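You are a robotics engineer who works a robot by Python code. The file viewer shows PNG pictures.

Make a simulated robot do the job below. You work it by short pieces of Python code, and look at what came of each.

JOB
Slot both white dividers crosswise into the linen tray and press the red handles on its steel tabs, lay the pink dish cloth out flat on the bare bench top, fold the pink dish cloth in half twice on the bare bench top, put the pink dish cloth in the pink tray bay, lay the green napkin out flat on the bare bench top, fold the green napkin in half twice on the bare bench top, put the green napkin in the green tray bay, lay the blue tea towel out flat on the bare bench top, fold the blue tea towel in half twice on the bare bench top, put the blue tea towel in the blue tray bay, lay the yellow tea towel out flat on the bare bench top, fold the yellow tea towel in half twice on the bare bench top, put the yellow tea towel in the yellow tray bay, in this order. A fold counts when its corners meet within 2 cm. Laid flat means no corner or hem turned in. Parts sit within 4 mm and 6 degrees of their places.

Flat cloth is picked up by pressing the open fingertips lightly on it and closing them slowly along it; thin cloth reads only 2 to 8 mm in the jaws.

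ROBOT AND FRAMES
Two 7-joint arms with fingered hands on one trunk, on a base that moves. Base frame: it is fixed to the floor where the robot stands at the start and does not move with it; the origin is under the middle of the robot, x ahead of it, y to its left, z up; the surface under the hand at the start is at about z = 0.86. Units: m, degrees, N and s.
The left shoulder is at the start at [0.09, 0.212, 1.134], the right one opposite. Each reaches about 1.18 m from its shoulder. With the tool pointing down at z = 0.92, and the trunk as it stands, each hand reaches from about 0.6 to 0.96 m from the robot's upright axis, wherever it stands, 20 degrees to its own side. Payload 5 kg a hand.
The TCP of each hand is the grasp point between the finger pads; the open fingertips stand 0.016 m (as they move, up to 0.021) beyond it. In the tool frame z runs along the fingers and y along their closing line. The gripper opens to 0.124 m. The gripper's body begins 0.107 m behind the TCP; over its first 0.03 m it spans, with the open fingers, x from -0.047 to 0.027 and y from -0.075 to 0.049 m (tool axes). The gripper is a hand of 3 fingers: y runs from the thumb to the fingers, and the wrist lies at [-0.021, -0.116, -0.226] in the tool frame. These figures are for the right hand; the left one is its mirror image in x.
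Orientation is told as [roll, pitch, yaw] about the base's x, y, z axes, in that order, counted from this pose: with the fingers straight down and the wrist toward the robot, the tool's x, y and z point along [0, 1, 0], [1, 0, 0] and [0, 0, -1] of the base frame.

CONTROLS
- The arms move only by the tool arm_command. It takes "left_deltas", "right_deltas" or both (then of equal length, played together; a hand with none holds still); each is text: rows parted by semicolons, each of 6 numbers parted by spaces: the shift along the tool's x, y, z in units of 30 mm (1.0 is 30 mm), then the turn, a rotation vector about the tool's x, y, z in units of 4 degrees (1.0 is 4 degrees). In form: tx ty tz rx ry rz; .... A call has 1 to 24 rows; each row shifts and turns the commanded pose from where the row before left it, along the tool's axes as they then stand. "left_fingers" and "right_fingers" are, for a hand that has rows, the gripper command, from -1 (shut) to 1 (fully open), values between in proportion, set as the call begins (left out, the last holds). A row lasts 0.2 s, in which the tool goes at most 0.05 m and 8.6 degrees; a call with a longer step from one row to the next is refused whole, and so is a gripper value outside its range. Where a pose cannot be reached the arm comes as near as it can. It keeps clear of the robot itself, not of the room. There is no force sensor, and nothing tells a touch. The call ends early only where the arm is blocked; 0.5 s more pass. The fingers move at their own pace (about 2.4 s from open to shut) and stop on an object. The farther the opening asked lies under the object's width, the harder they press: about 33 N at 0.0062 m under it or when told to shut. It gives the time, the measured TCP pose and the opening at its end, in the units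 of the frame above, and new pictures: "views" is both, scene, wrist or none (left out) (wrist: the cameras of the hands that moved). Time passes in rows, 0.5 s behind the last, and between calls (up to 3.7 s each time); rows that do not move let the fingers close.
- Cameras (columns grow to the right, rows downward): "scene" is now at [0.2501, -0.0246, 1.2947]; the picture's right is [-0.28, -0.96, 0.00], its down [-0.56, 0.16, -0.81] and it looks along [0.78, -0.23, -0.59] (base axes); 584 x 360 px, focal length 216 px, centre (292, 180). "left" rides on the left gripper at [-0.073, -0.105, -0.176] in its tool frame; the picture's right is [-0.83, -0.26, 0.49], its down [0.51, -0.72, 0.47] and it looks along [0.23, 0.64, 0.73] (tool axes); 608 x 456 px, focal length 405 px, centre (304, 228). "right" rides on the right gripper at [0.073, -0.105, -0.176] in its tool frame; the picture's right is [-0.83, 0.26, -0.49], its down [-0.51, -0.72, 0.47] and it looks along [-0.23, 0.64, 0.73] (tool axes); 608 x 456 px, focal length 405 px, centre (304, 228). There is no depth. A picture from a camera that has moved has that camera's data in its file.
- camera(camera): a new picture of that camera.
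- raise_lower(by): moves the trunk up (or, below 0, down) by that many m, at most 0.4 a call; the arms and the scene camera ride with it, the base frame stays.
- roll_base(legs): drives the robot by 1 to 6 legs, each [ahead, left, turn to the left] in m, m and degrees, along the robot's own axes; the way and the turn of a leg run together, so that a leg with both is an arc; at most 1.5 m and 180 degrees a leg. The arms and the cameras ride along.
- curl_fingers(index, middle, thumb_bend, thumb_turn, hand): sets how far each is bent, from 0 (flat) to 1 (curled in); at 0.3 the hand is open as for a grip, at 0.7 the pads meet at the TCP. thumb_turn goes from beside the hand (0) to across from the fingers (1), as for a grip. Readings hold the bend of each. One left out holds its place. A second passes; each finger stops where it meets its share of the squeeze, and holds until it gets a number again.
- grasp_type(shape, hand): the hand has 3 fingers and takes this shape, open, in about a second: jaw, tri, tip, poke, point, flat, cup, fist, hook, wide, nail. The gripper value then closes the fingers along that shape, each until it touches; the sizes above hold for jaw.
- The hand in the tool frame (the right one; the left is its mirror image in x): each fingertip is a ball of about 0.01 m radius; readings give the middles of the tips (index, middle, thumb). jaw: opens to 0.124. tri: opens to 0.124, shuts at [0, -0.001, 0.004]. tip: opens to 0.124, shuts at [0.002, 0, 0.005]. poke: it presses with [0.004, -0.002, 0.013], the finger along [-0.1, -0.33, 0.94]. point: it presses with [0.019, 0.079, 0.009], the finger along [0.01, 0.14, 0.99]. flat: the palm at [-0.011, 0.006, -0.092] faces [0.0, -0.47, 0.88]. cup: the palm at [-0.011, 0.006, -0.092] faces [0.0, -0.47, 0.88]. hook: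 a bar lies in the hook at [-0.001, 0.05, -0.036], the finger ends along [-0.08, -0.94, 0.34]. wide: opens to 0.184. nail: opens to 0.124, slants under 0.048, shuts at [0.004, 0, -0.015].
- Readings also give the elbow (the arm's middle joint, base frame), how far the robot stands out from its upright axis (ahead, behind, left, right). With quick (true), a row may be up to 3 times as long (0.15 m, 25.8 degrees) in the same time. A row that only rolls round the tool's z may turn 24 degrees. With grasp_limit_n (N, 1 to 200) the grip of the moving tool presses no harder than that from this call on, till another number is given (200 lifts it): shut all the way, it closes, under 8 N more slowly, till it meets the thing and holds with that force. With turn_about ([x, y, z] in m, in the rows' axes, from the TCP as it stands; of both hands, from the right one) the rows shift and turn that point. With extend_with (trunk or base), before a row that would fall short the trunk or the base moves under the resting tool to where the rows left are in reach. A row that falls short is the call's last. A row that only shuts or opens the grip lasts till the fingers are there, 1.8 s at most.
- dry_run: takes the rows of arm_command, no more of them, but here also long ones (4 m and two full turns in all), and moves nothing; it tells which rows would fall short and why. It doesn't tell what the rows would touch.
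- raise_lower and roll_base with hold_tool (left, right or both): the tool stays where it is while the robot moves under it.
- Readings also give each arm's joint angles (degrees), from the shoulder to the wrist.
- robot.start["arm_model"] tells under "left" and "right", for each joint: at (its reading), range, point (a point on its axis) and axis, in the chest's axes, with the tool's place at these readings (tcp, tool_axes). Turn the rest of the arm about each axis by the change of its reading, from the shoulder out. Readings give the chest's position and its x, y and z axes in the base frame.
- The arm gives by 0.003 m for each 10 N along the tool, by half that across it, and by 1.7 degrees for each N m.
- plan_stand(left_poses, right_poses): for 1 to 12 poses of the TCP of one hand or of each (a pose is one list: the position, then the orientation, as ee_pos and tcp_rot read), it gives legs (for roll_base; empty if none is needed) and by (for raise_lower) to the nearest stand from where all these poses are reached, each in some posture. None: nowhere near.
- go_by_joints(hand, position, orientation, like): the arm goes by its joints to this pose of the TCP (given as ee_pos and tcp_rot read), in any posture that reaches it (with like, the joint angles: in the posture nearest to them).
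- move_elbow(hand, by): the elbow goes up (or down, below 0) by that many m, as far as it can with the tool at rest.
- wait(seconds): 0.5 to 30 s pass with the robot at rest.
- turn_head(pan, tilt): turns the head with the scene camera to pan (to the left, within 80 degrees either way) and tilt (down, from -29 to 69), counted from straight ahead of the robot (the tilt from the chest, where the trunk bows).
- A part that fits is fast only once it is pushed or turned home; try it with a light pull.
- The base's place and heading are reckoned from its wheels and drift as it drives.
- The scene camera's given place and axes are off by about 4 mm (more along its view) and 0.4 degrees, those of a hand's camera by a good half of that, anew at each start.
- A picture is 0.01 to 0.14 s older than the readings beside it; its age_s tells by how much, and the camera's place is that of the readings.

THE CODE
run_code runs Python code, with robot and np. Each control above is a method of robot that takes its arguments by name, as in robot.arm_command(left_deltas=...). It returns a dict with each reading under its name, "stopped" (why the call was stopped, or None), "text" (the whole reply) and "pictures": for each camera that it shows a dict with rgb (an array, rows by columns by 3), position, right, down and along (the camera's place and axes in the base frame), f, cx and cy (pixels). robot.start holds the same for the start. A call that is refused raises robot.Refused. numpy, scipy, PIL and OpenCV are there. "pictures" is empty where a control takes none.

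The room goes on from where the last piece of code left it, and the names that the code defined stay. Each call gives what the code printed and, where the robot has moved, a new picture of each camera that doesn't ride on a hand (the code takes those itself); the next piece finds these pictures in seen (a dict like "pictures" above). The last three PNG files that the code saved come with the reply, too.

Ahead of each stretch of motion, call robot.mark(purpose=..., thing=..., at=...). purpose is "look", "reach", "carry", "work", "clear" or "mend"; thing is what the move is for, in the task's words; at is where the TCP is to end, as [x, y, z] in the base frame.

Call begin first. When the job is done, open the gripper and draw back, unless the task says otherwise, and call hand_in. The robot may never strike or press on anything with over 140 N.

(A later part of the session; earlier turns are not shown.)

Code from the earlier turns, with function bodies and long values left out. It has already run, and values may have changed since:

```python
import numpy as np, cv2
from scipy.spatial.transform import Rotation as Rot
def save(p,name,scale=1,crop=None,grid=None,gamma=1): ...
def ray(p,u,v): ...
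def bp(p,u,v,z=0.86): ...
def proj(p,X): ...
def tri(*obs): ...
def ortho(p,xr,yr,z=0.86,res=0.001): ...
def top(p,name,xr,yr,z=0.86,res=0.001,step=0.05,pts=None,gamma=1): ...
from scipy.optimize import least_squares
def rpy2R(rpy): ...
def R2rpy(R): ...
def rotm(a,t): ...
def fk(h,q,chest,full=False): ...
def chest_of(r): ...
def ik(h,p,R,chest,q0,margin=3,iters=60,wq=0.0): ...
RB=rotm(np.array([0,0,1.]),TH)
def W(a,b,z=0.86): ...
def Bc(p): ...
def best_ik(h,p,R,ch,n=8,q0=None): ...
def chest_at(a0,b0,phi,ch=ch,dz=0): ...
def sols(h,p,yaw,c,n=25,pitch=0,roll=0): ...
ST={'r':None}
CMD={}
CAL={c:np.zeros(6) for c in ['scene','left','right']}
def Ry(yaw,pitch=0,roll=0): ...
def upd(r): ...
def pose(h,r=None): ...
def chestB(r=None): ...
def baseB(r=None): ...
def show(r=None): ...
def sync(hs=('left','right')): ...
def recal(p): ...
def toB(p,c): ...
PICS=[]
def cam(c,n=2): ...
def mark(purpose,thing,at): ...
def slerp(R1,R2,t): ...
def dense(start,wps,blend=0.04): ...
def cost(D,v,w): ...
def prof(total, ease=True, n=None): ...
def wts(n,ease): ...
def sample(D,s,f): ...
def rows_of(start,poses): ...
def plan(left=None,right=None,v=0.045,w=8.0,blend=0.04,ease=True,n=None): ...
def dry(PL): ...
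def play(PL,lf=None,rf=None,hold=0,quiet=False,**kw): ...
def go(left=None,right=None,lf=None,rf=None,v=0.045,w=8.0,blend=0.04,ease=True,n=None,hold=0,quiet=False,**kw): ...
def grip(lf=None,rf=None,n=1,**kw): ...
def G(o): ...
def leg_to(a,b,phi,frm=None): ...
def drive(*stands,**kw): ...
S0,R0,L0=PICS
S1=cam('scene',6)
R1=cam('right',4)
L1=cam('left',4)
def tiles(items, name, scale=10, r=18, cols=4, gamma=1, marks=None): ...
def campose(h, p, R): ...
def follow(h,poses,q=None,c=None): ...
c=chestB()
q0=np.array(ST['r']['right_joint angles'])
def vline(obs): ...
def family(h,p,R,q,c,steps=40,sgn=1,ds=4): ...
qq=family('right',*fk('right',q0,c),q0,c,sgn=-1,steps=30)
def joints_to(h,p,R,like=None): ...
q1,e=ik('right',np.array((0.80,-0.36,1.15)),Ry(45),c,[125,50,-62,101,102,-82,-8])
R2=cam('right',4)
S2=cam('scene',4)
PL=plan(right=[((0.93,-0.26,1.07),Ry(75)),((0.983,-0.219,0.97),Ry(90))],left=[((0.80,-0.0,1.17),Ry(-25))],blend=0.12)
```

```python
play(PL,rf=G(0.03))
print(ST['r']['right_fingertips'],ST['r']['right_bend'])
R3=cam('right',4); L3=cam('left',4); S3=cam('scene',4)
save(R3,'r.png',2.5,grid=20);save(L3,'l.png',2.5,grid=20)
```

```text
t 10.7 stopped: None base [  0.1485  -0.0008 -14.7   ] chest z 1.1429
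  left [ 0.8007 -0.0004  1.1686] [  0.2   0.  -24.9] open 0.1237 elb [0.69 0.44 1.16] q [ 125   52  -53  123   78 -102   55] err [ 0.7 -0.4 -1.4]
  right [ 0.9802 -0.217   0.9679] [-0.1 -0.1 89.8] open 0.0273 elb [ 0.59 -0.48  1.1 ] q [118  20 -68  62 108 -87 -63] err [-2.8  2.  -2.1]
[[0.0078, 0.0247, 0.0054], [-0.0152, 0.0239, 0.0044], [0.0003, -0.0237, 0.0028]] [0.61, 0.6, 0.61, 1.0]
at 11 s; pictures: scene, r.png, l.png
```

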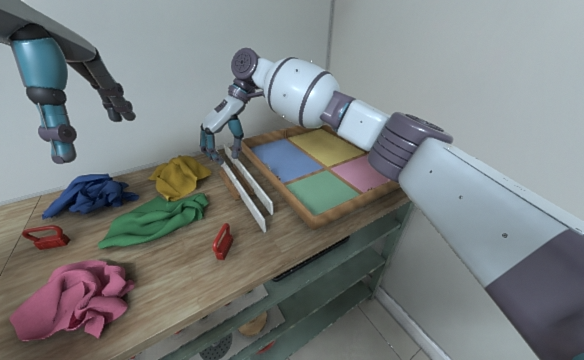

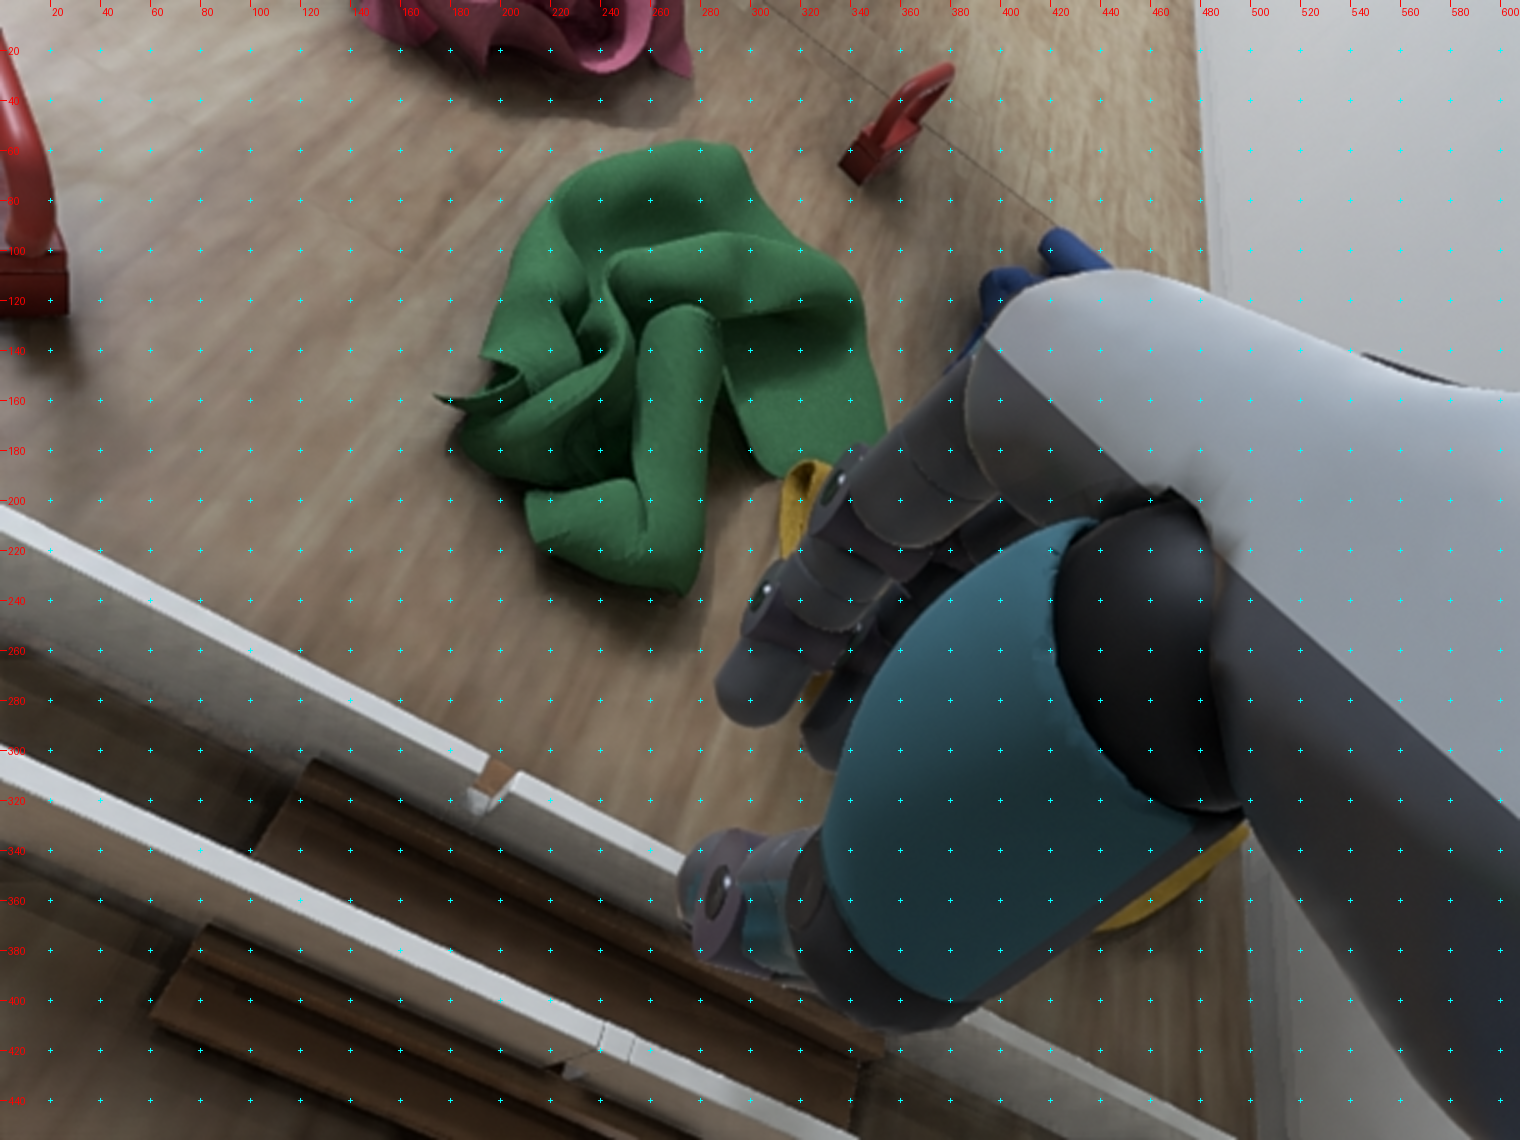

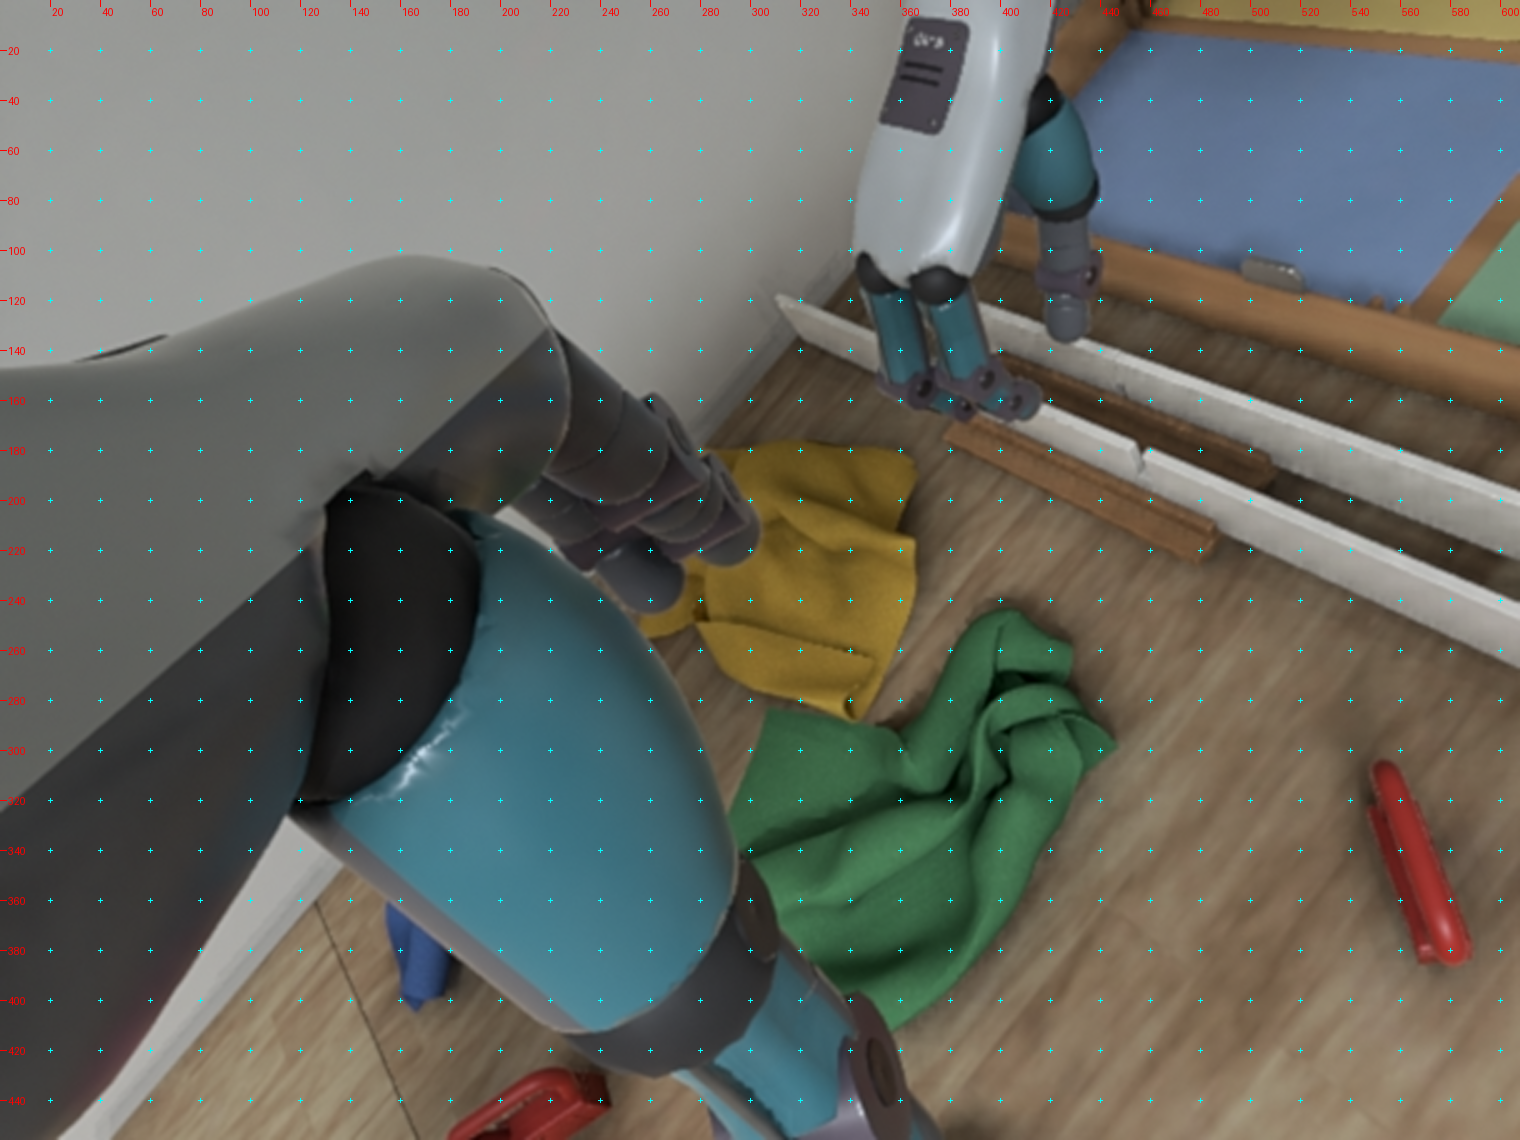

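```python
src4='''
def handmask(p):
    h,w=p['rgb'].shape[:2]; m=np.ones((h,w),np.uint8)
    if p['cam']!='scene':
        poly=np.array([(300,200),(345,150),(400,100),(460,100),(608,145),(608,456),(225,456),(255,390),(265,330),(280,260)])
        if p['cam']=='left': poly=np.c_[608-poly[:,0],poly[:,1]]
        cv2.fillPoly(m,[poly.astype(np.int32)],0)
    return m
def woodmask(p):
    a=cv2.GaussianBlur(np.asarray(p['rgb'],np.float32),(0,0),1); s=a.sum(2)+1e-6
    r,g,b=a[...,0]/s,a[...,1]/s,a[...,2]/s
    m=(r>0.345)&(r<0.44)&(g>0.31)&(g<0.365)&(r-b>0.04)&(b>0.22)&(s>150)
    return (m&(handmask(p)>0)).astype(np.uint8)
def matchwood(p,q,ar,br,res=0.001,half=28,sr=9,z=0.86,excl=None,thr=0.72):
    def prep(p):
        g=ortho(p,ar,br,z,res).mean(2); pm=dict(p); pm['rgb']=woodmask(p).astype(np.float32); m=ortho(pm,ar,br,z,res)>0.9
        if excl is not None:
            for a0,a1,b0,b1 in excl:
                m[max(0,int((ar[1]-a1)/res)):max(0,int((ar[1]-a0)/res)),max(0,int((br[1]-b1)/res)):max(0,int((br[1]-b0)/res))]=0
        g=np.log(np.maximum(g,5)); g=cv2.GaussianBlur(g,(0,0),1.2)-cv2.GaussianBlur(g,(0,0),6)
        return g.astype(np.float32),cv2.erode(m.astype(np.uint8),np.ones((2*half+13,2*half+13),np.uint8),borderValue=0)
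    g1,m1=prep(p);g2,m2=prep(q); out=[]
    H,Wd=g1.shape
    for i in range(half+sr,H-half-sr,half):
        for j in range(half+sr,Wd-half-sr,half):
            if not(m1[i,j] and m2[i,j]): continue
            C=cv2.matchTemplate(g2[i-half-sr:i+half+sr+1,j-half-sr:j+half+sr+1],g1[i-half:i+half+1,j-half:j+half+1],cv2.TM_CCOEFF_NORMED)
            k,l=np.unravel_index(C.argmax(),C.shape)
            if C[k,l]<thr or min(k,l)<1 or max(k,l)>2*sr-1: continue
            gr=np.array([C[k+1,l]-C[k-1,l],C[k,l+1]-C[k,l-1]])/2
            hx=(C[k+1,l+1]+C[k-1,l-1]-C[k+1,l-1]-C[k-1,l+1])/4
            Hs=-np.array([[C[k+1,l]+C[k-1,l]-2*C[k,l],hx],[hx,C[k,l+1]+C[k,l-1]-2*C[k,l]]])
            if np.linalg.eigvalsh(Hs)[0]<=1e-4: continue
            d=np.linalg.solve(Hs,gr)
            if np.abs(d).max()>1.5: continue
            X1=np.array([ar[1]-(i+.5)*res,br[1]-(j+.5)*res,z]); X2=X1-np.r_[(np.array([k,l])-sr+d)*res,0]
            Wt=np.linalg.cholesky(Hs/(1-C[k,l]+0.02)*8).T/res
            out.append((p['id'],proj(p,X1),q['id'],proj(q,X2),Wt))
    return out
def adj(p,cal,d=None):
    o,Rc=p['raw']; c=cal[p['cam']]+(0 if d is None else d)
    Rn=Rc@Rot.from_rotvec(c[3:]).as_matrix()
    return dict(position=o+Rc@c[:3],right=Rn[:,0],down=Rn[:,1],along=Rn[:,2],f=p['f'],cx=p['cx'],cy=p['cy'])
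def bpv(p,uv,z):
    uv=np.atleast_2d(uv); d=p['along']+np.outer((uv[:,0]-p['cx'])/p['f'],p['right'])+np.outer((uv[:,1]-p['cy'])/p['f'],p['down'])
    return p['position']+d*((z-p['position'][2])/d[:,2])[:,None]
'''
exec(src4)
EX=[(0.66,1.3,-0.8,-0.18)]
M=[]
grp=[R1,L1,R2,R3,L3,S2]
for i,p in enumerate(grp):
    for q in grp[i+1:]:
        m=matchwood(p,q,(0.63,1.24),(-0.3,0.5),excl=EX); M+=m
        if m: print(p['cam'],p['id'],q['cam'],q['id'],len(m),np.round(np.median([bp(p,*x[1])-bp(q,*x[3]) for x in m],0)*1000,1))
M0=[]
for p,q in [(R0,S0),(L0,S0),(R0,L0)]:
    m=matchwood(p,q,(0.63,1.24),(-0.3,0.9),excl=EX); M0+=m
    if m: print(p['cam'],p['id'],q['cam'],q['id'],len(m),np.round(np.median([bp(p,*x[1])-bp(q,*x[3]) for x in m],0)*1000,1))
tiles([(R2,72,280),(R2,129,308),(R2,248,240),(R2,247,346),(R2,468,412),(R2,286,319),(R3,197,313),(R3,243,420),(L3,456,183),(L3,316,124),(L3,509,110),(R2,286,266)],'t.png',scale=12)
```

```text
right 6 right 9 6 [-0.8 -1.5  0. ]
right 6 left 10 2 [3.3 0.  0. ]
right 6 scene 8 7 [7.4 2.5 0. ]
right 9 left 10 3 [4.1 1.5 0. ]
right 9 scene 8 2 [8.2 4.1 0. ]
left 10 scene 8 3 [4.1 2.2 0. ]
right 1 scene 0 2 [ 0.5 -0.8  0. ]
left 2 scene 0 40 [5.  1.5 0. ]
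at 11 s; pictures: t.png
```

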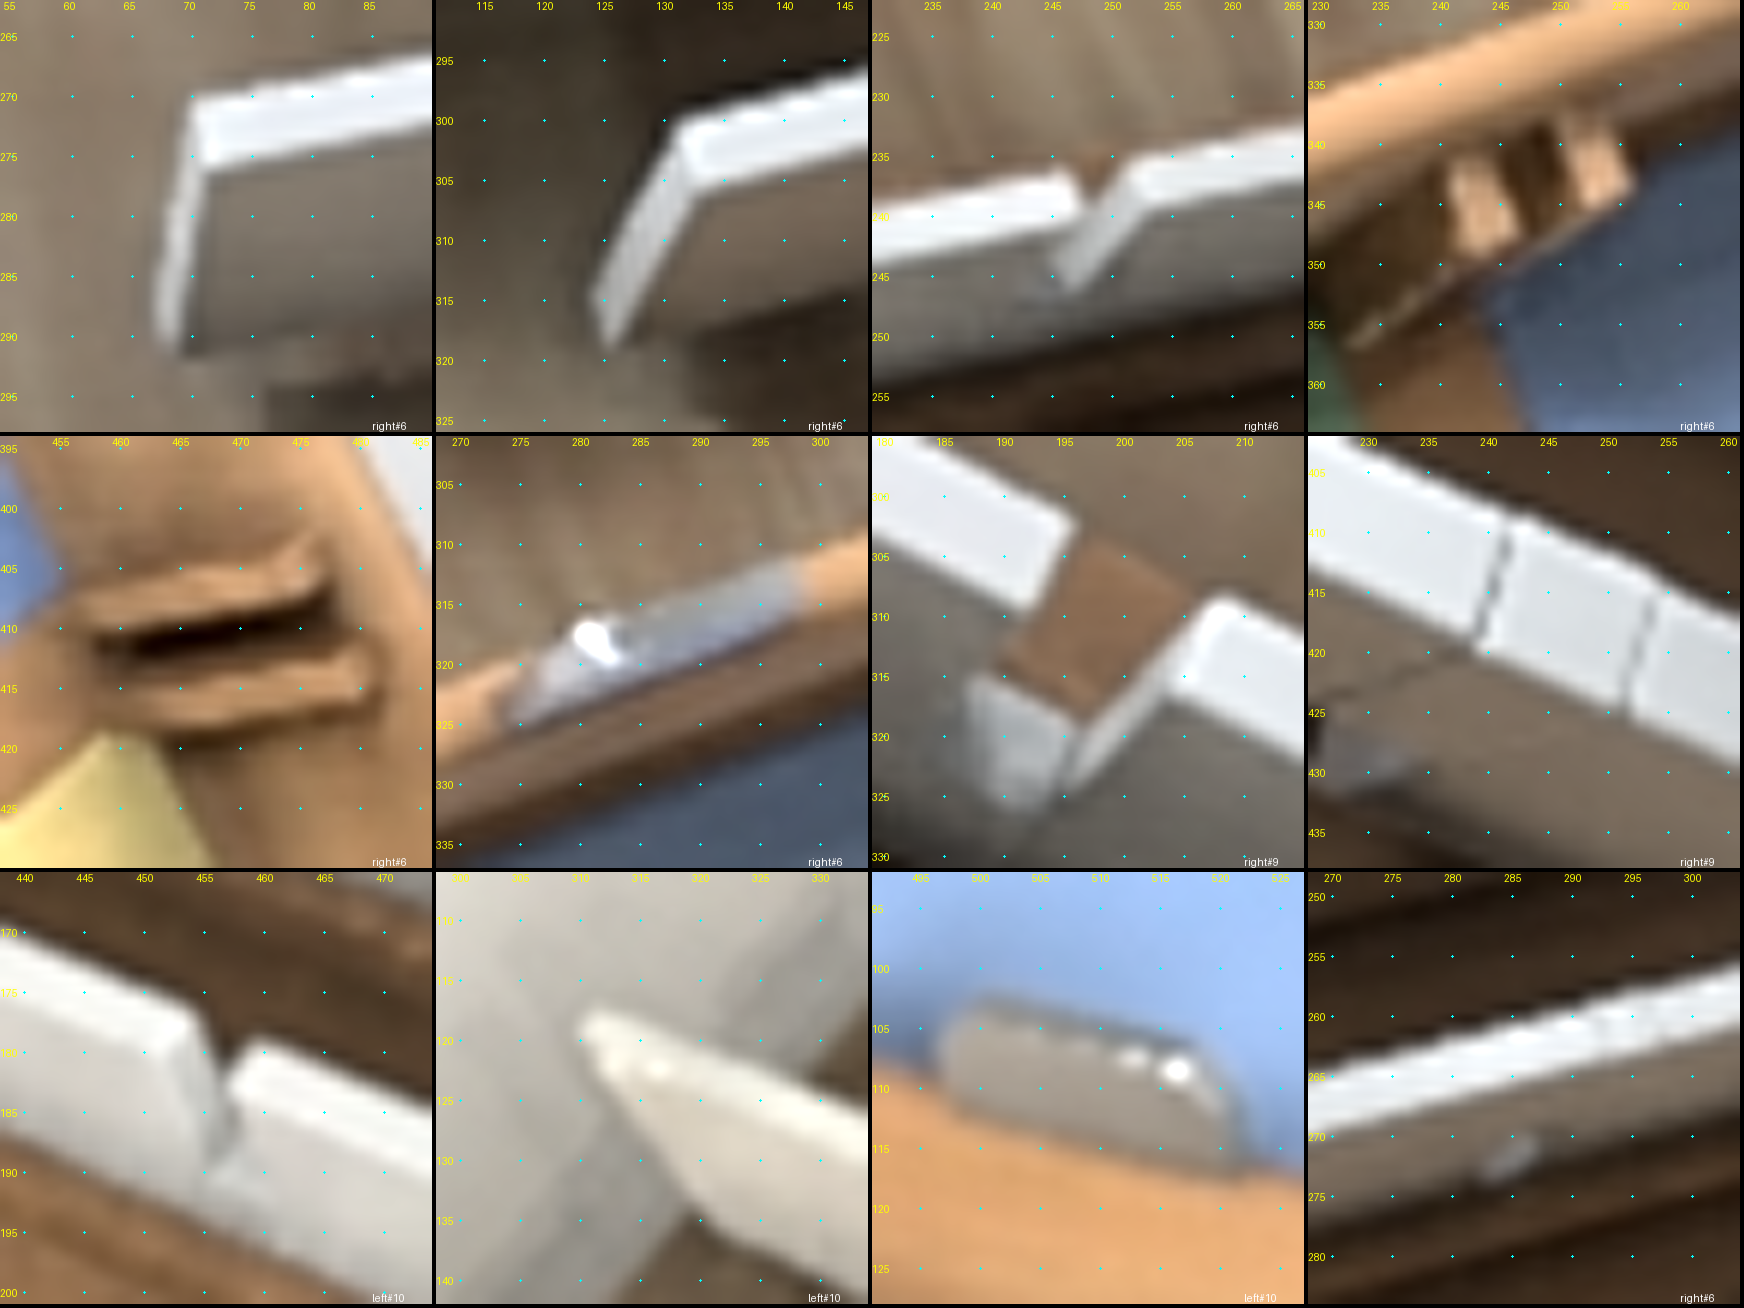

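```python
src5='''
def bundle(PTS,MW,groups={},prior_z=0.003,zpri={},verbose=True,sig=0.5):
    ids=sorted({o[0]['id'] for v in PTS.values() for o in v}|{m[0] for m in MW}|{m[2] for m in MW})
    cams=['scene','left','right']; names=list(PTS); gs=sorted(set(groups.values()))
    X0=[tri(*PTS[n])[0] for n in names]
    def unpack(x):
        cal={c:x[6*i:6*i+6] for i,c in enumerate(cams)}; k=18
        zb=0.86+x[k];k+=1
        g={gg:x[k+3*i:k+3*i+3] for i,gg in enumerate(gs)};k+=3*len(gs)
        d={i:x[k+6*j:k+6*j+6] for j,i in enumerate(ids)};k+=6*len(ids)
        X=x[k:].reshape(-1,3); C={}
        for i in ids:
            q=adj(PICS[i],cal,d[i])
            if i in groups:
                t=g[groups[i]];Rz=rotm(np.array([0,0,1.]),t[2])
                for kk in ['position','right','down','along']: q[kk]=Rz@q[kk]
                q['position']=q['position']+[t[0],t[1],0]
            C[i]=q
        return cal,zb,g,d,X,C
    pairs={}
    for m in MW: pairs.setdefault((m[0],m[2]),[]).append(m)
    pairs={k:(np.array([m[1] for m in v]),np.array([m[3] for m in v]),np.array([m[4] for m in v])) for k,v in pairs.items()}
    def f(x):
        cal,zb,g,d,X,C=unpack(x); r=[]
        for n,Xn in zip(names,X):
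            for o in PTS[n]: r.append((proj(C[o[0]['id']],Xn)-o[1:3])/sig)
        for (i,j),(u1,u2,Wt) in pairs.items():
            e=(bpv(C[i],u1,zb)-bpv(C[j],u2,zb))[:,:2]; r.append(np.einsum('nij,nj->ni',Wt,e).ravel())
        for c in cams:
            s=1 if c=='scene' else 0.6
            r.append(cal[c]/(s*np.array([.003,.003,.005,.005,.005,.005])))
        r.append([(zb-0.86)/prior_z])
        for t in g.values(): r.append(t/[.005,.005,.01])
        for i in ids: r.append(d[i]/[.0004,.0004,.0004,.001,.001,.001])
        return np.concatenate(r)
    x0=np.r_[np.concatenate([CAL[c] for c in cams]),0,np.zeros(3*len(gs)+6*len(ids)),np.ravel(X0)]
    s=least_squares(f,x0,loss='soft_l1',x_scale=0.001,max_nfev=25)
    cal,zb,g,d,X,C=unpack(s.x)
    if verbose:
        print('rms',np.sqrt(np.mean(s.fun**2)),'zb',zb,g)
        for c in cams: print(c,np.round(cal[c][:3]*1000,1),np.round(np.degrees(cal[c][3:]),2))
        for n,Xn in zip(names,X): print(n,Xn,[np.round(proj(C[o[0]['id']],Xn)-o[1:3],1).tolist() for o in PTS[n]])
    return cal,zb,dict(zip(names,X)),C
def setcal(cal):
    for c in cal: CAL[c]=np.array(cal[c])
    for p in PICS: recal(p)
'''
exec(src5)
PTS={'Anf':[(L1,574.9,345.4),(R3,205.4,312.3),(L3,452.8,179),(R2,251.6,237.3)],
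'Ann':[(L1,583.5,352.5),(R3,194.2,305.8),(L3,458.1,180.7),(R2,246.6,238.2)],
'Afar':[(L1,374,179),(L3,310.7,118.4),(S1,209.8,142.5),(R0,354,125),(S0,343.3,122.3)],
'Anear':[(R2,70.5,273.3),(R0,144.5,335.2),(S0,380,186.6),(S1,264.8,218.3)],
'Anearbot':[(R2,68,289),(R0,135.8,347.3),(S0,376.2,197.6)],
'Bnear':[(R2,131.5,303),(R0,210.4,331),(S0,389.4,177.3)],
'Bnf':[(L1,562.5,274.3),(R3,252.7,419.3)],'Bnn':[(L1,569.7,279.7),(R3,240.4,414)],
'Bfar':[(L1,420.3,172.5),(R0,362,153),(S0,354.4,125.5),(S1,224.2,143.3)],
'Lrn':[(R2,243.5,345),(R0,307.8,315)],'Lrf':[(R2,252.7,341.5),(R0,312.7,308)],
'Frl':[(R1,207.3,28.3),(L1,591.3,29.8),(R2,476,404.5)],'Frr':[(R1,214.8,32),(L1,598.7,23.5),(R2,480,413.5)],
'cross':[(R1,163.3,182.3),(S1,326.2,168.3),(S0,452,168.8)]}
M=[]
for i,p in enumerate(grp):
    for q in grp[i+1:]: M+=matchwood(p,q,(0.63,1.24),(-0.3,0.5),excl=EX,half=20,thr=0.7)
M0=[]
for p,q in [(R0,S0),(L0,S0),(R0,L0),(R0,R2),(R0,L3),(L0,R3),(L0,L3)]: M0+=matchwood(p,q,(0.63,1.24),(-0.3,0.9),excl=EX,half=20)
print(len(M),len(M0))
cal,zb,X,C=bundle(PTS,M+M0,groups={0:0,1:0,2:0})
```

```text
121 145
rms 0.6191495855818046 zb 0.8598248274208735 {0: array([-0.0023, -0.0015,  0.0084])}
scene [-1.5 -2.6 -1.5] [-0.15  0.01  0.62]
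left [-1.7  0.4  3.8] [ 0.06 -0.01 -0.08]
right [-0.6  0.6 -0.4] [ 0.11 -0.02  0.08]
Anf [ 0.9395 -0.2163  0.911 ] [[0.0, 0.3], [0.1, -0.0], [0.1, 0.0], [0.7, 0.2]]
Ann [ 0.9315 -0.2164  0.9119] [[0.1, 0.1], [-0.0, -0.0], [0.0, 0.2], [0.7, 0.1]]
Afar [ 1.237  -0.2156  0.91  ] [[-0.0, 0.1], [0.1, 0.2], [0.1, -0.4], [0.3, 0.0], [-0.3, 0.0]]
Anear [ 0.7346 -0.2171  0.9126] [[-0.1, -0.2], [0.5, 0.2], [0.0, -0.2], [-1.2, 1.4]]
Anearbot [ 0.7351 -0.2165  0.8687] [[-0.3, 0.1], [0.1, -0.5], [0.2, 0.3]]
Bnear [ 0.7793 -0.2606  0.9124] [[0.1, -0.2], [0.1, 0.4], [-0.3, -0.0]]
Bnf [ 0.9893 -0.2602  0.9118] [[-0.2, -0.3], [-0.2, -0.1]]
Bnn [ 0.9818 -0.2601  0.9111] [[-0.0, -0.0], [-0.0, -0.0]]
Bfar [ 1.1905 -0.2594  0.9115] [[-0.0, 0.3], [0.8, -0.1], [0.2, 0.2], [-0.2, 0.3]]
Lrn [ 0.8799 -0.3368  0.9024] [[-0.2, 0.2], [0.1, -0.4]]
Lrf [ 0.8914 -0.3369  0.9034] [[-0.2, 0.2], [0.1, -0.3]]
Frl [ 1.1838 -0.5314  0.9021] [[0.3, -0.3], [-0.0, 0.0], [-0.4, 0.1]]
Frr [ 1.1844 -0.5439  0.901 ] [[0.1, 0.1], [-0.0, -0.2], [-0.2, -0.2]]
cross [ 0.885  -0.5382  0.8677] [[-0.0, -0.1], [1.0, -0.2], [-0.3, 0.2]]
at 11 s; pictures: none, as the robot has not moved
```

```python
setcal(cal)
sync(['right'])
go(right=[((0.9858,-0.2164,0.945),Ry(90.15)),((0.9858,-0.2164,0.902),Ry(90.15))],v=0.025,blend=0.015)
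print(ST['r']['right_fingertips'])
R4=cam('right',3); L4=cam('left',3)
save(R4,'r.png',4,(150,200,450,456),grid=20);save(L4,'l.png',5,(300,60,540,260),grid=20)
```

```text
t 12.0 stopped: None base [  0.1485  -0.0008 -14.7   ] chest z 1.1457
  left [0.8008 0.0001 1.1686] [  0.2   0.  -24.9] open 0.1237 elb [0.69 0.44 1.16] q [ 124   52  -53  123   78 -102   55] err [ 0.8  0.1 -1.4]
  right [ 0.9883 -0.2195  0.9026] [ 0.1  0.4 90.2] open 0.0273 elb [ 0.59 -0.47  1.07] q [114  19 -70  59 107 -85 -67] err [ 2.5 -3.1  0.6]
[[0.0079, 0.0255, 0.0057], [-0.015, 0.0254, 0.0047], [0.0002, -0.0252, 0.0048]]
at 12 s; pictures: scene, r.png, l.png
```

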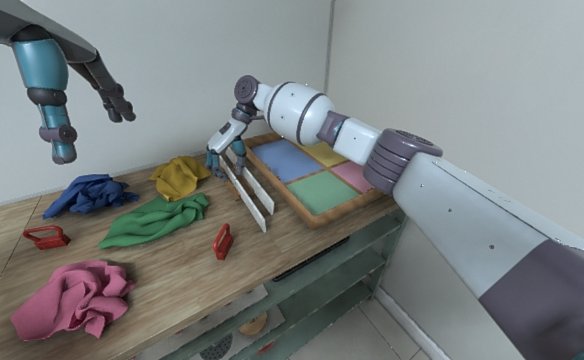

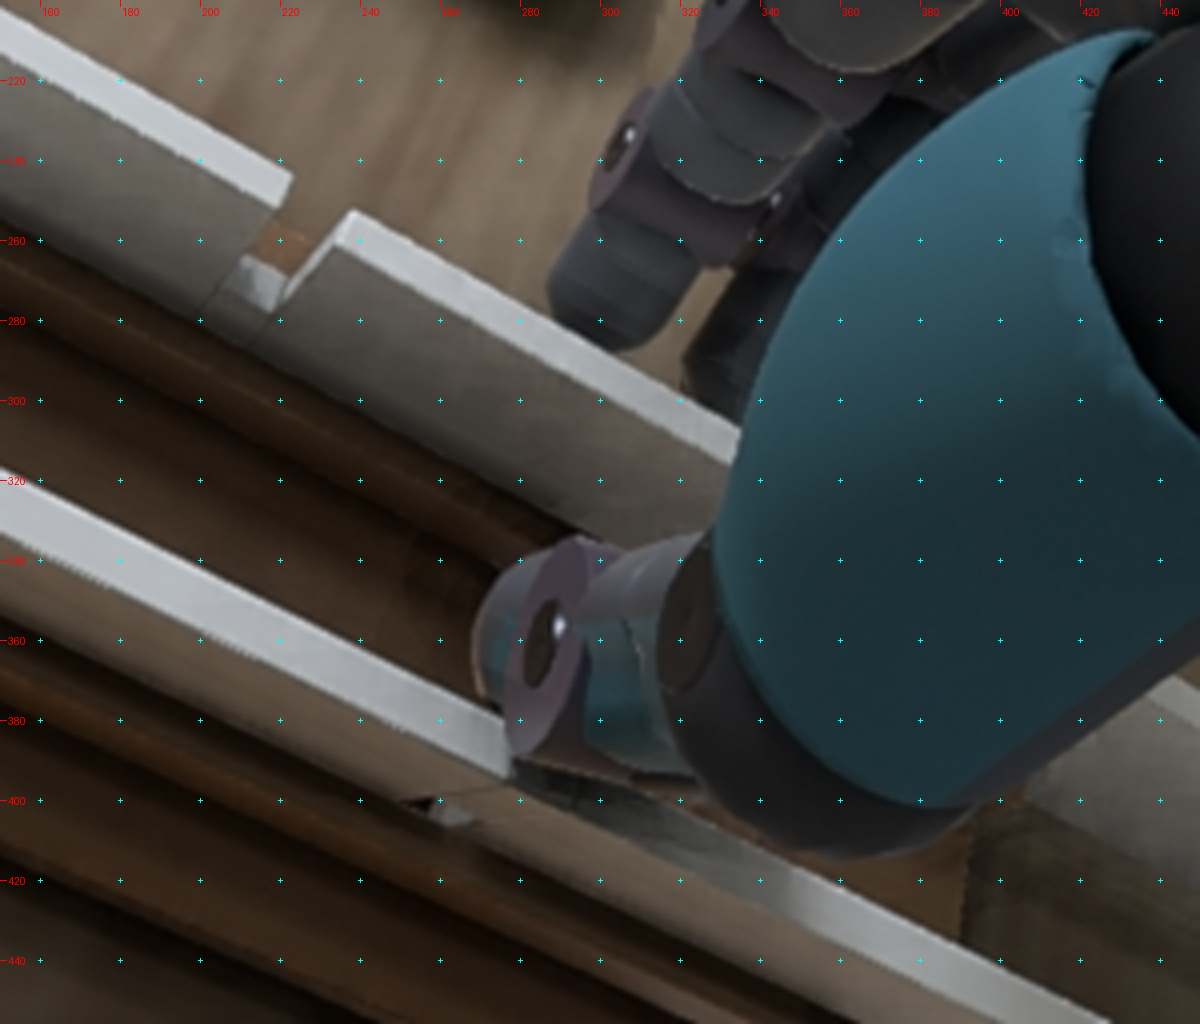

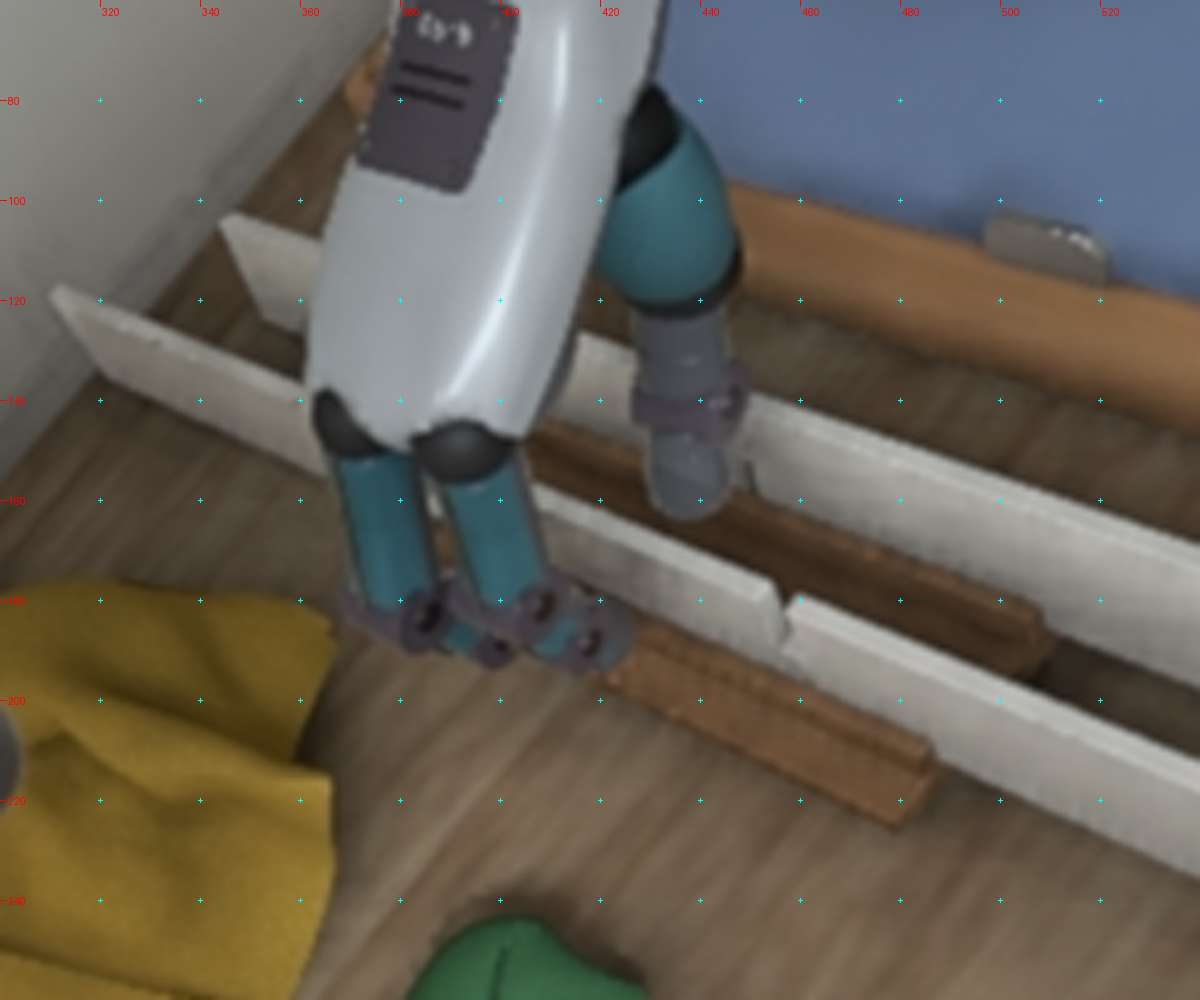

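```python
MT={}
for h in ['left','right']:
    os_=[];Rs=[]
    for p in PICS:
        if p['cam']==h:
            tp,tR=pose(h,p['state']); o=tR.T@(p['raw'][0]-tp); Rc=tR.T@p['raw'][1]
            print(h,p['id'],o,np.round(np.degrees(Rot.from_matrix(Rc).as_rotvec()),2))
            if p['id']<=5: os_.append(o);Rs.append(Rc)
    MT[h]=(np.mean(os_,0),Rot.from_matrix(np.array(Rs)).mean().as_matrix())
def toolof(p):
    o,Rc=MT[p['cam']]; R=p['raw'][1]@Rc.T; return p['raw'][0]-R@o,R
for p in [R3,R4]: 
    tp,tR=toolof(p); print(tp,R2rpy(tR))
print(bp(R4,236,257,0.9113),bp(R4,221,248,0.9113),bp(R4,333,312,0.9113),bp(R4,155,210.5,0.9113))
```

```text
left 2 [-0.0725 -0.1064 -0.1756] [ -31.55  -48.89 -144.07]
left 5 [-0.0737 -0.1045 -0.1748] [ -31.97  -48.63 -144.23]
left 7 [-0.0719 -0.1049 -0.1766] [ -31.76  -48.68 -144.32]
left 10 [-0.0726 -0.1059 -0.1773] [ -31.78  -48.86 -144.27]
left 13 [-0.0726 -0.1058 -0.1774] [ -31.76  -48.84 -144.3 ]
right 1 [ 0.0706 -0.1034 -0.1757] [-31.71  48.77 144.32]
right 4 [ 0.0733 -0.1035 -0.176 ] [-31.77  48.64 144.16]
right 6 [ 0.0724 -0.1023 -0.1739] [-31.62  48.76 144.13]
right 9 [ 0.0733 -0.104  -0.1759] [-31.91  48.93 144.07]
right 12 [ 0.0725 -0.1049 -0.1747] [-31.8   48.85 144.02]
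[ 0.9791 -0.2169  0.9685] [-0.2172 -0.3031 89.864 ]
[ 0.9877 -0.2204  0.9019] [ 0.0129  0.2704 90.3586]
[ 0.9404 -0.2182  0.9113] [ 0.932  -0.218   0.9113] [ 0.998  -0.2181  0.9113] [ 0.8974 -0.2181  0.9113]
at 12 s; pictures: none, as the robot has not moved
```

```python
CMD['right']=(np.array([0.9880,-0.2187,0.9028]),Ry(90.3,0.25,0.05))
go(right=[((0.9865,-0.2164,0.9025),Ry(90.15,0.0))],rf=-1,n=1,hold=4)
print(ST['r']['right_fingertips'],ST['r']['right_bend'])
R5=cam('right',3); L5=cam('left',3)
print(*[ (x if x.ndim==1 else R2rpy(x)) for x in toolof(R5)])
save(R5,'r.png',3,(0,100,500,456),grid=20);save(L5,'l.png',4,(290,60,608,280),grid=20)
```

```text
t 13.5 stopped: None base [  0.1485  -0.0008 -14.7   ] chest z 1.1457
  left [0.8007 0.0002 1.1685] [  0.2   0.  -24.9] open 0.1237 elb [0.69 0.44 1.16] q [ 124   52  -53  123   78 -102   55] err [ 0.7  0.2 -1.5]
  right [ 0.9863 -0.2158  0.9034] [ 0.1 -0.4 90.4] open 0.0 elb [ 0.59 -0.47  1.06] q [114  19 -69  60 107 -85 -67] err [-0.2  0.6  0.9]
[[0.0097, 0.008, 0.006], [-0.0163, 0.0093, 0.0057], [-0.0002, -0.012, 0.0048]] [0.69, 0.7, 0.69, 1.0]
[ 0.9844 -0.2158  0.903 ] [ 0.2518 -0.4664 90.356 ]
at 14 s; pictures: scene, r.png, l.png
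```

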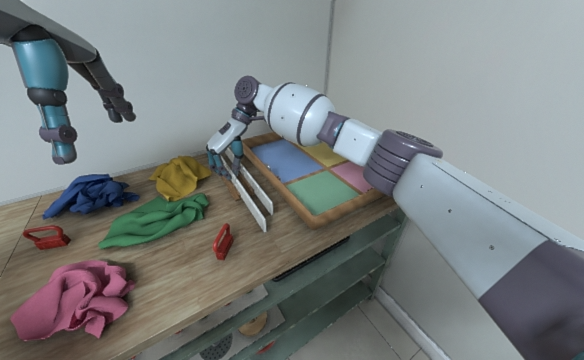

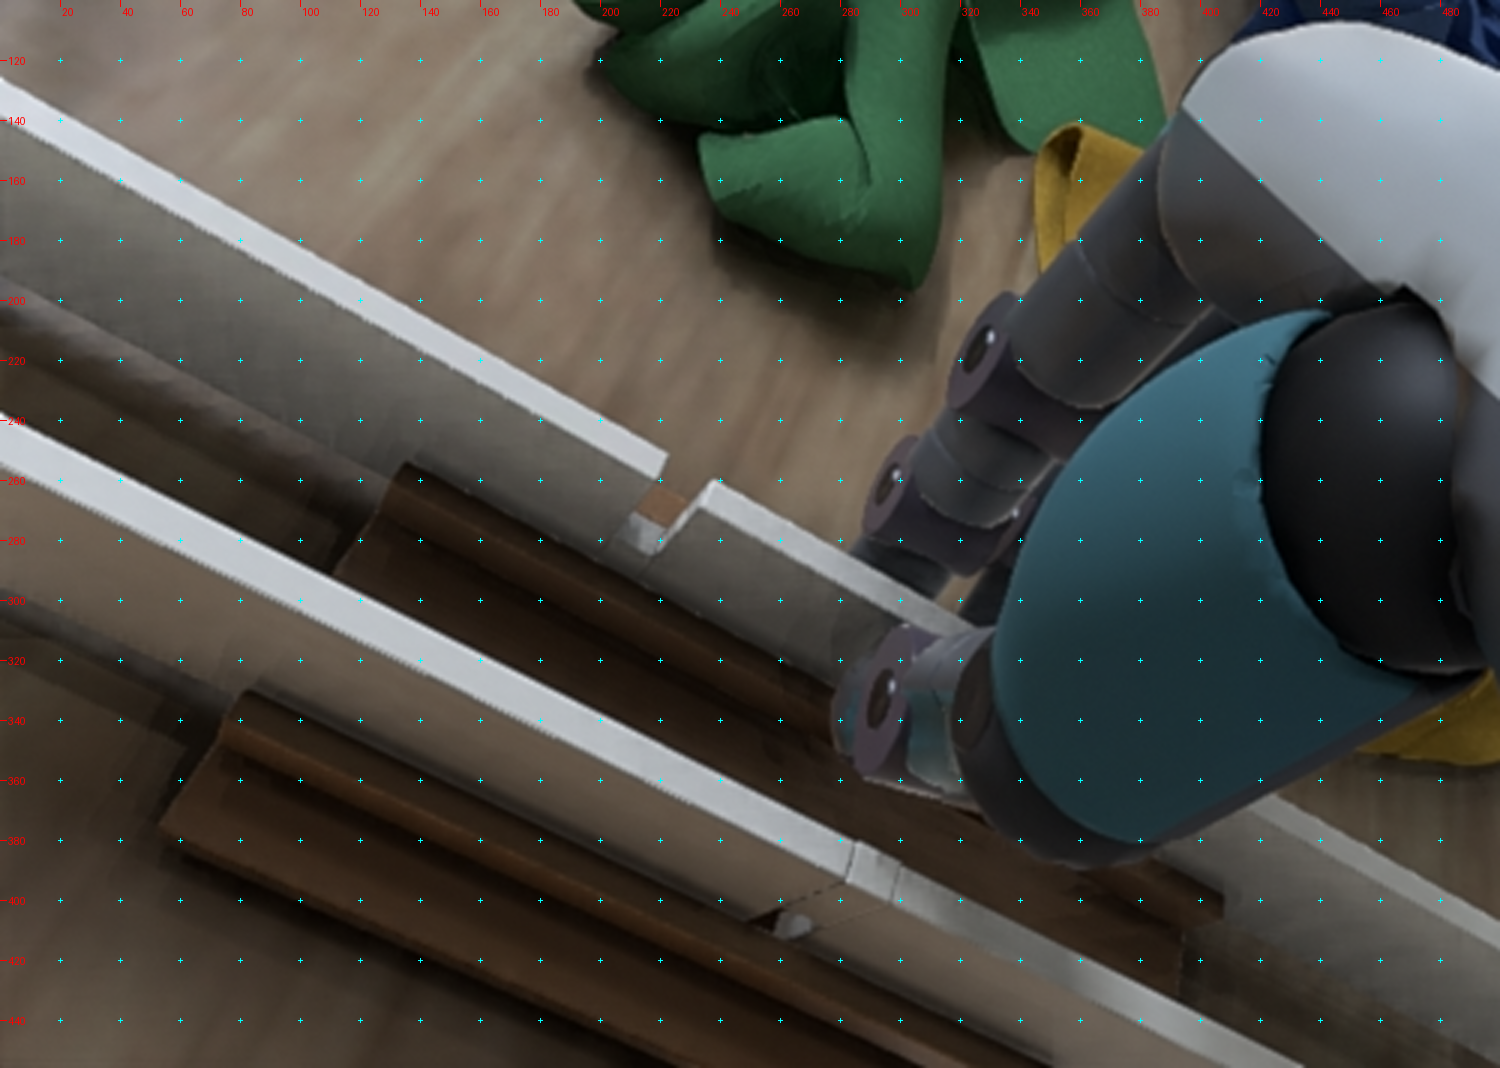

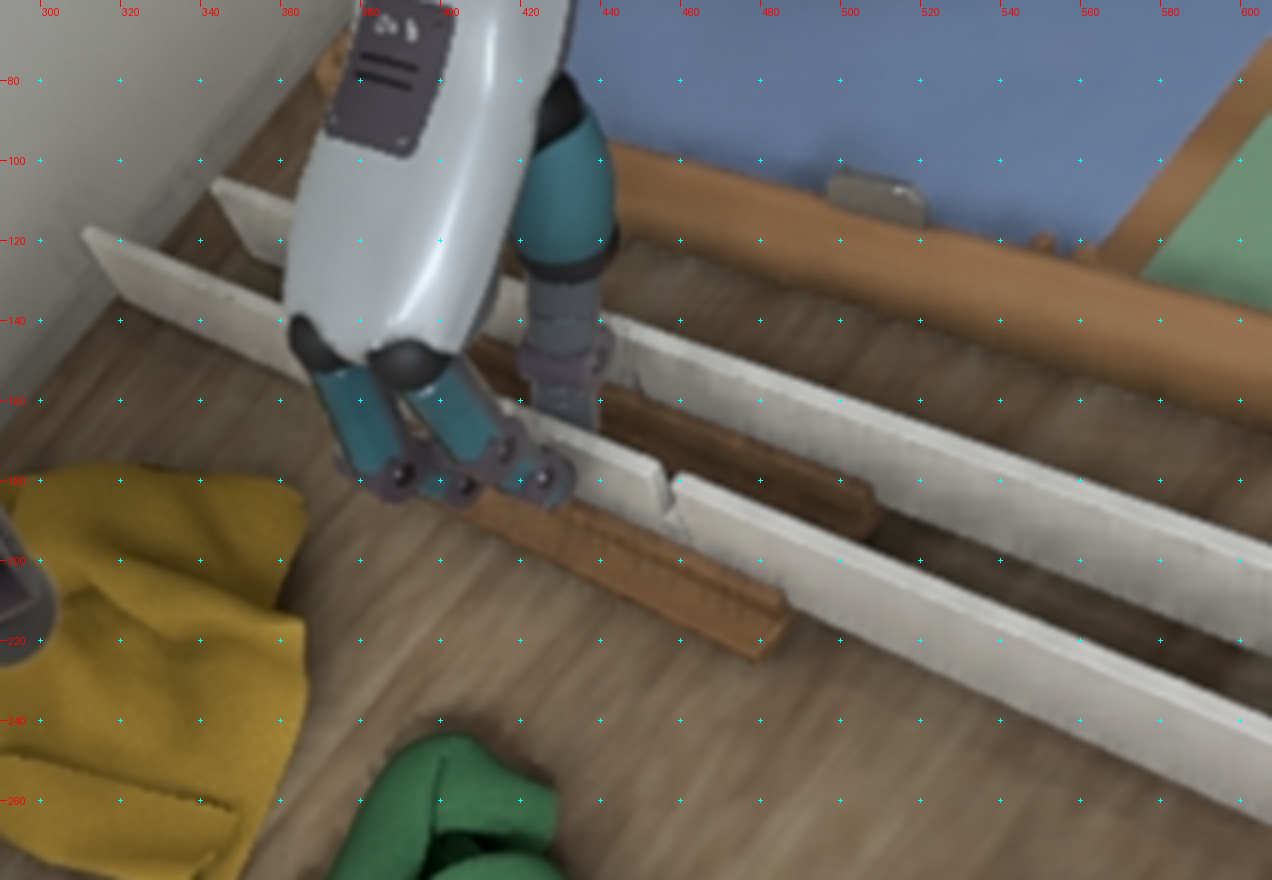

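```python
mark('carry','long white divider',(0.9365,-0.538,0.9025))
go(right=[((0.9865,-0.2164,0.94),Ry(90.15)),((0.975,-0.222,0.99),Ry(90.15))],v=0.025,blend=0.015)
print(ST['r']['right_fingertips'],ST['r']['right_bend'])
R6=cam('right',3); L6=cam('left',3); S6=cam('scene',4)
save(R6,'r.png',3,(0,100,608,456),grid=20);save(L6,'l.png',4,(260,20,608,280),grid=20);save(S6,'s.png',8,(180,90,330,240),grid=10)
```

```text
t 15.1 stopped: None base [  0.1485  -0.0008 -14.7   ] chest z 1.1453
  left [ 0.8008 -0.0001  1.1684] [  0.2   0.1 -24.9] open 0.1237 elb [0.69 0.44 1.16] q [ 124   52  -53  123   78 -102   55] err [ 0.8 -0.1 -1.6]
  right [ 0.9767 -0.2224  0.9919] [ 0.2 -0.3 90.3] open 0.0 elb [ 0.59 -0.47  1.11] q [119  20 -67  61 109 -90 -62] err [ 1.7 -0.4  1.9]
[[0.0087, 0.0083, 0.005], [-0.0146, 0.0089, 0.0052], [-0.0013, -0.0112, 0.0031]] [0.7, 0.7, 0.7, 1.0]
at 15 s; pictures: scene, r.png, l.png, s.png
```

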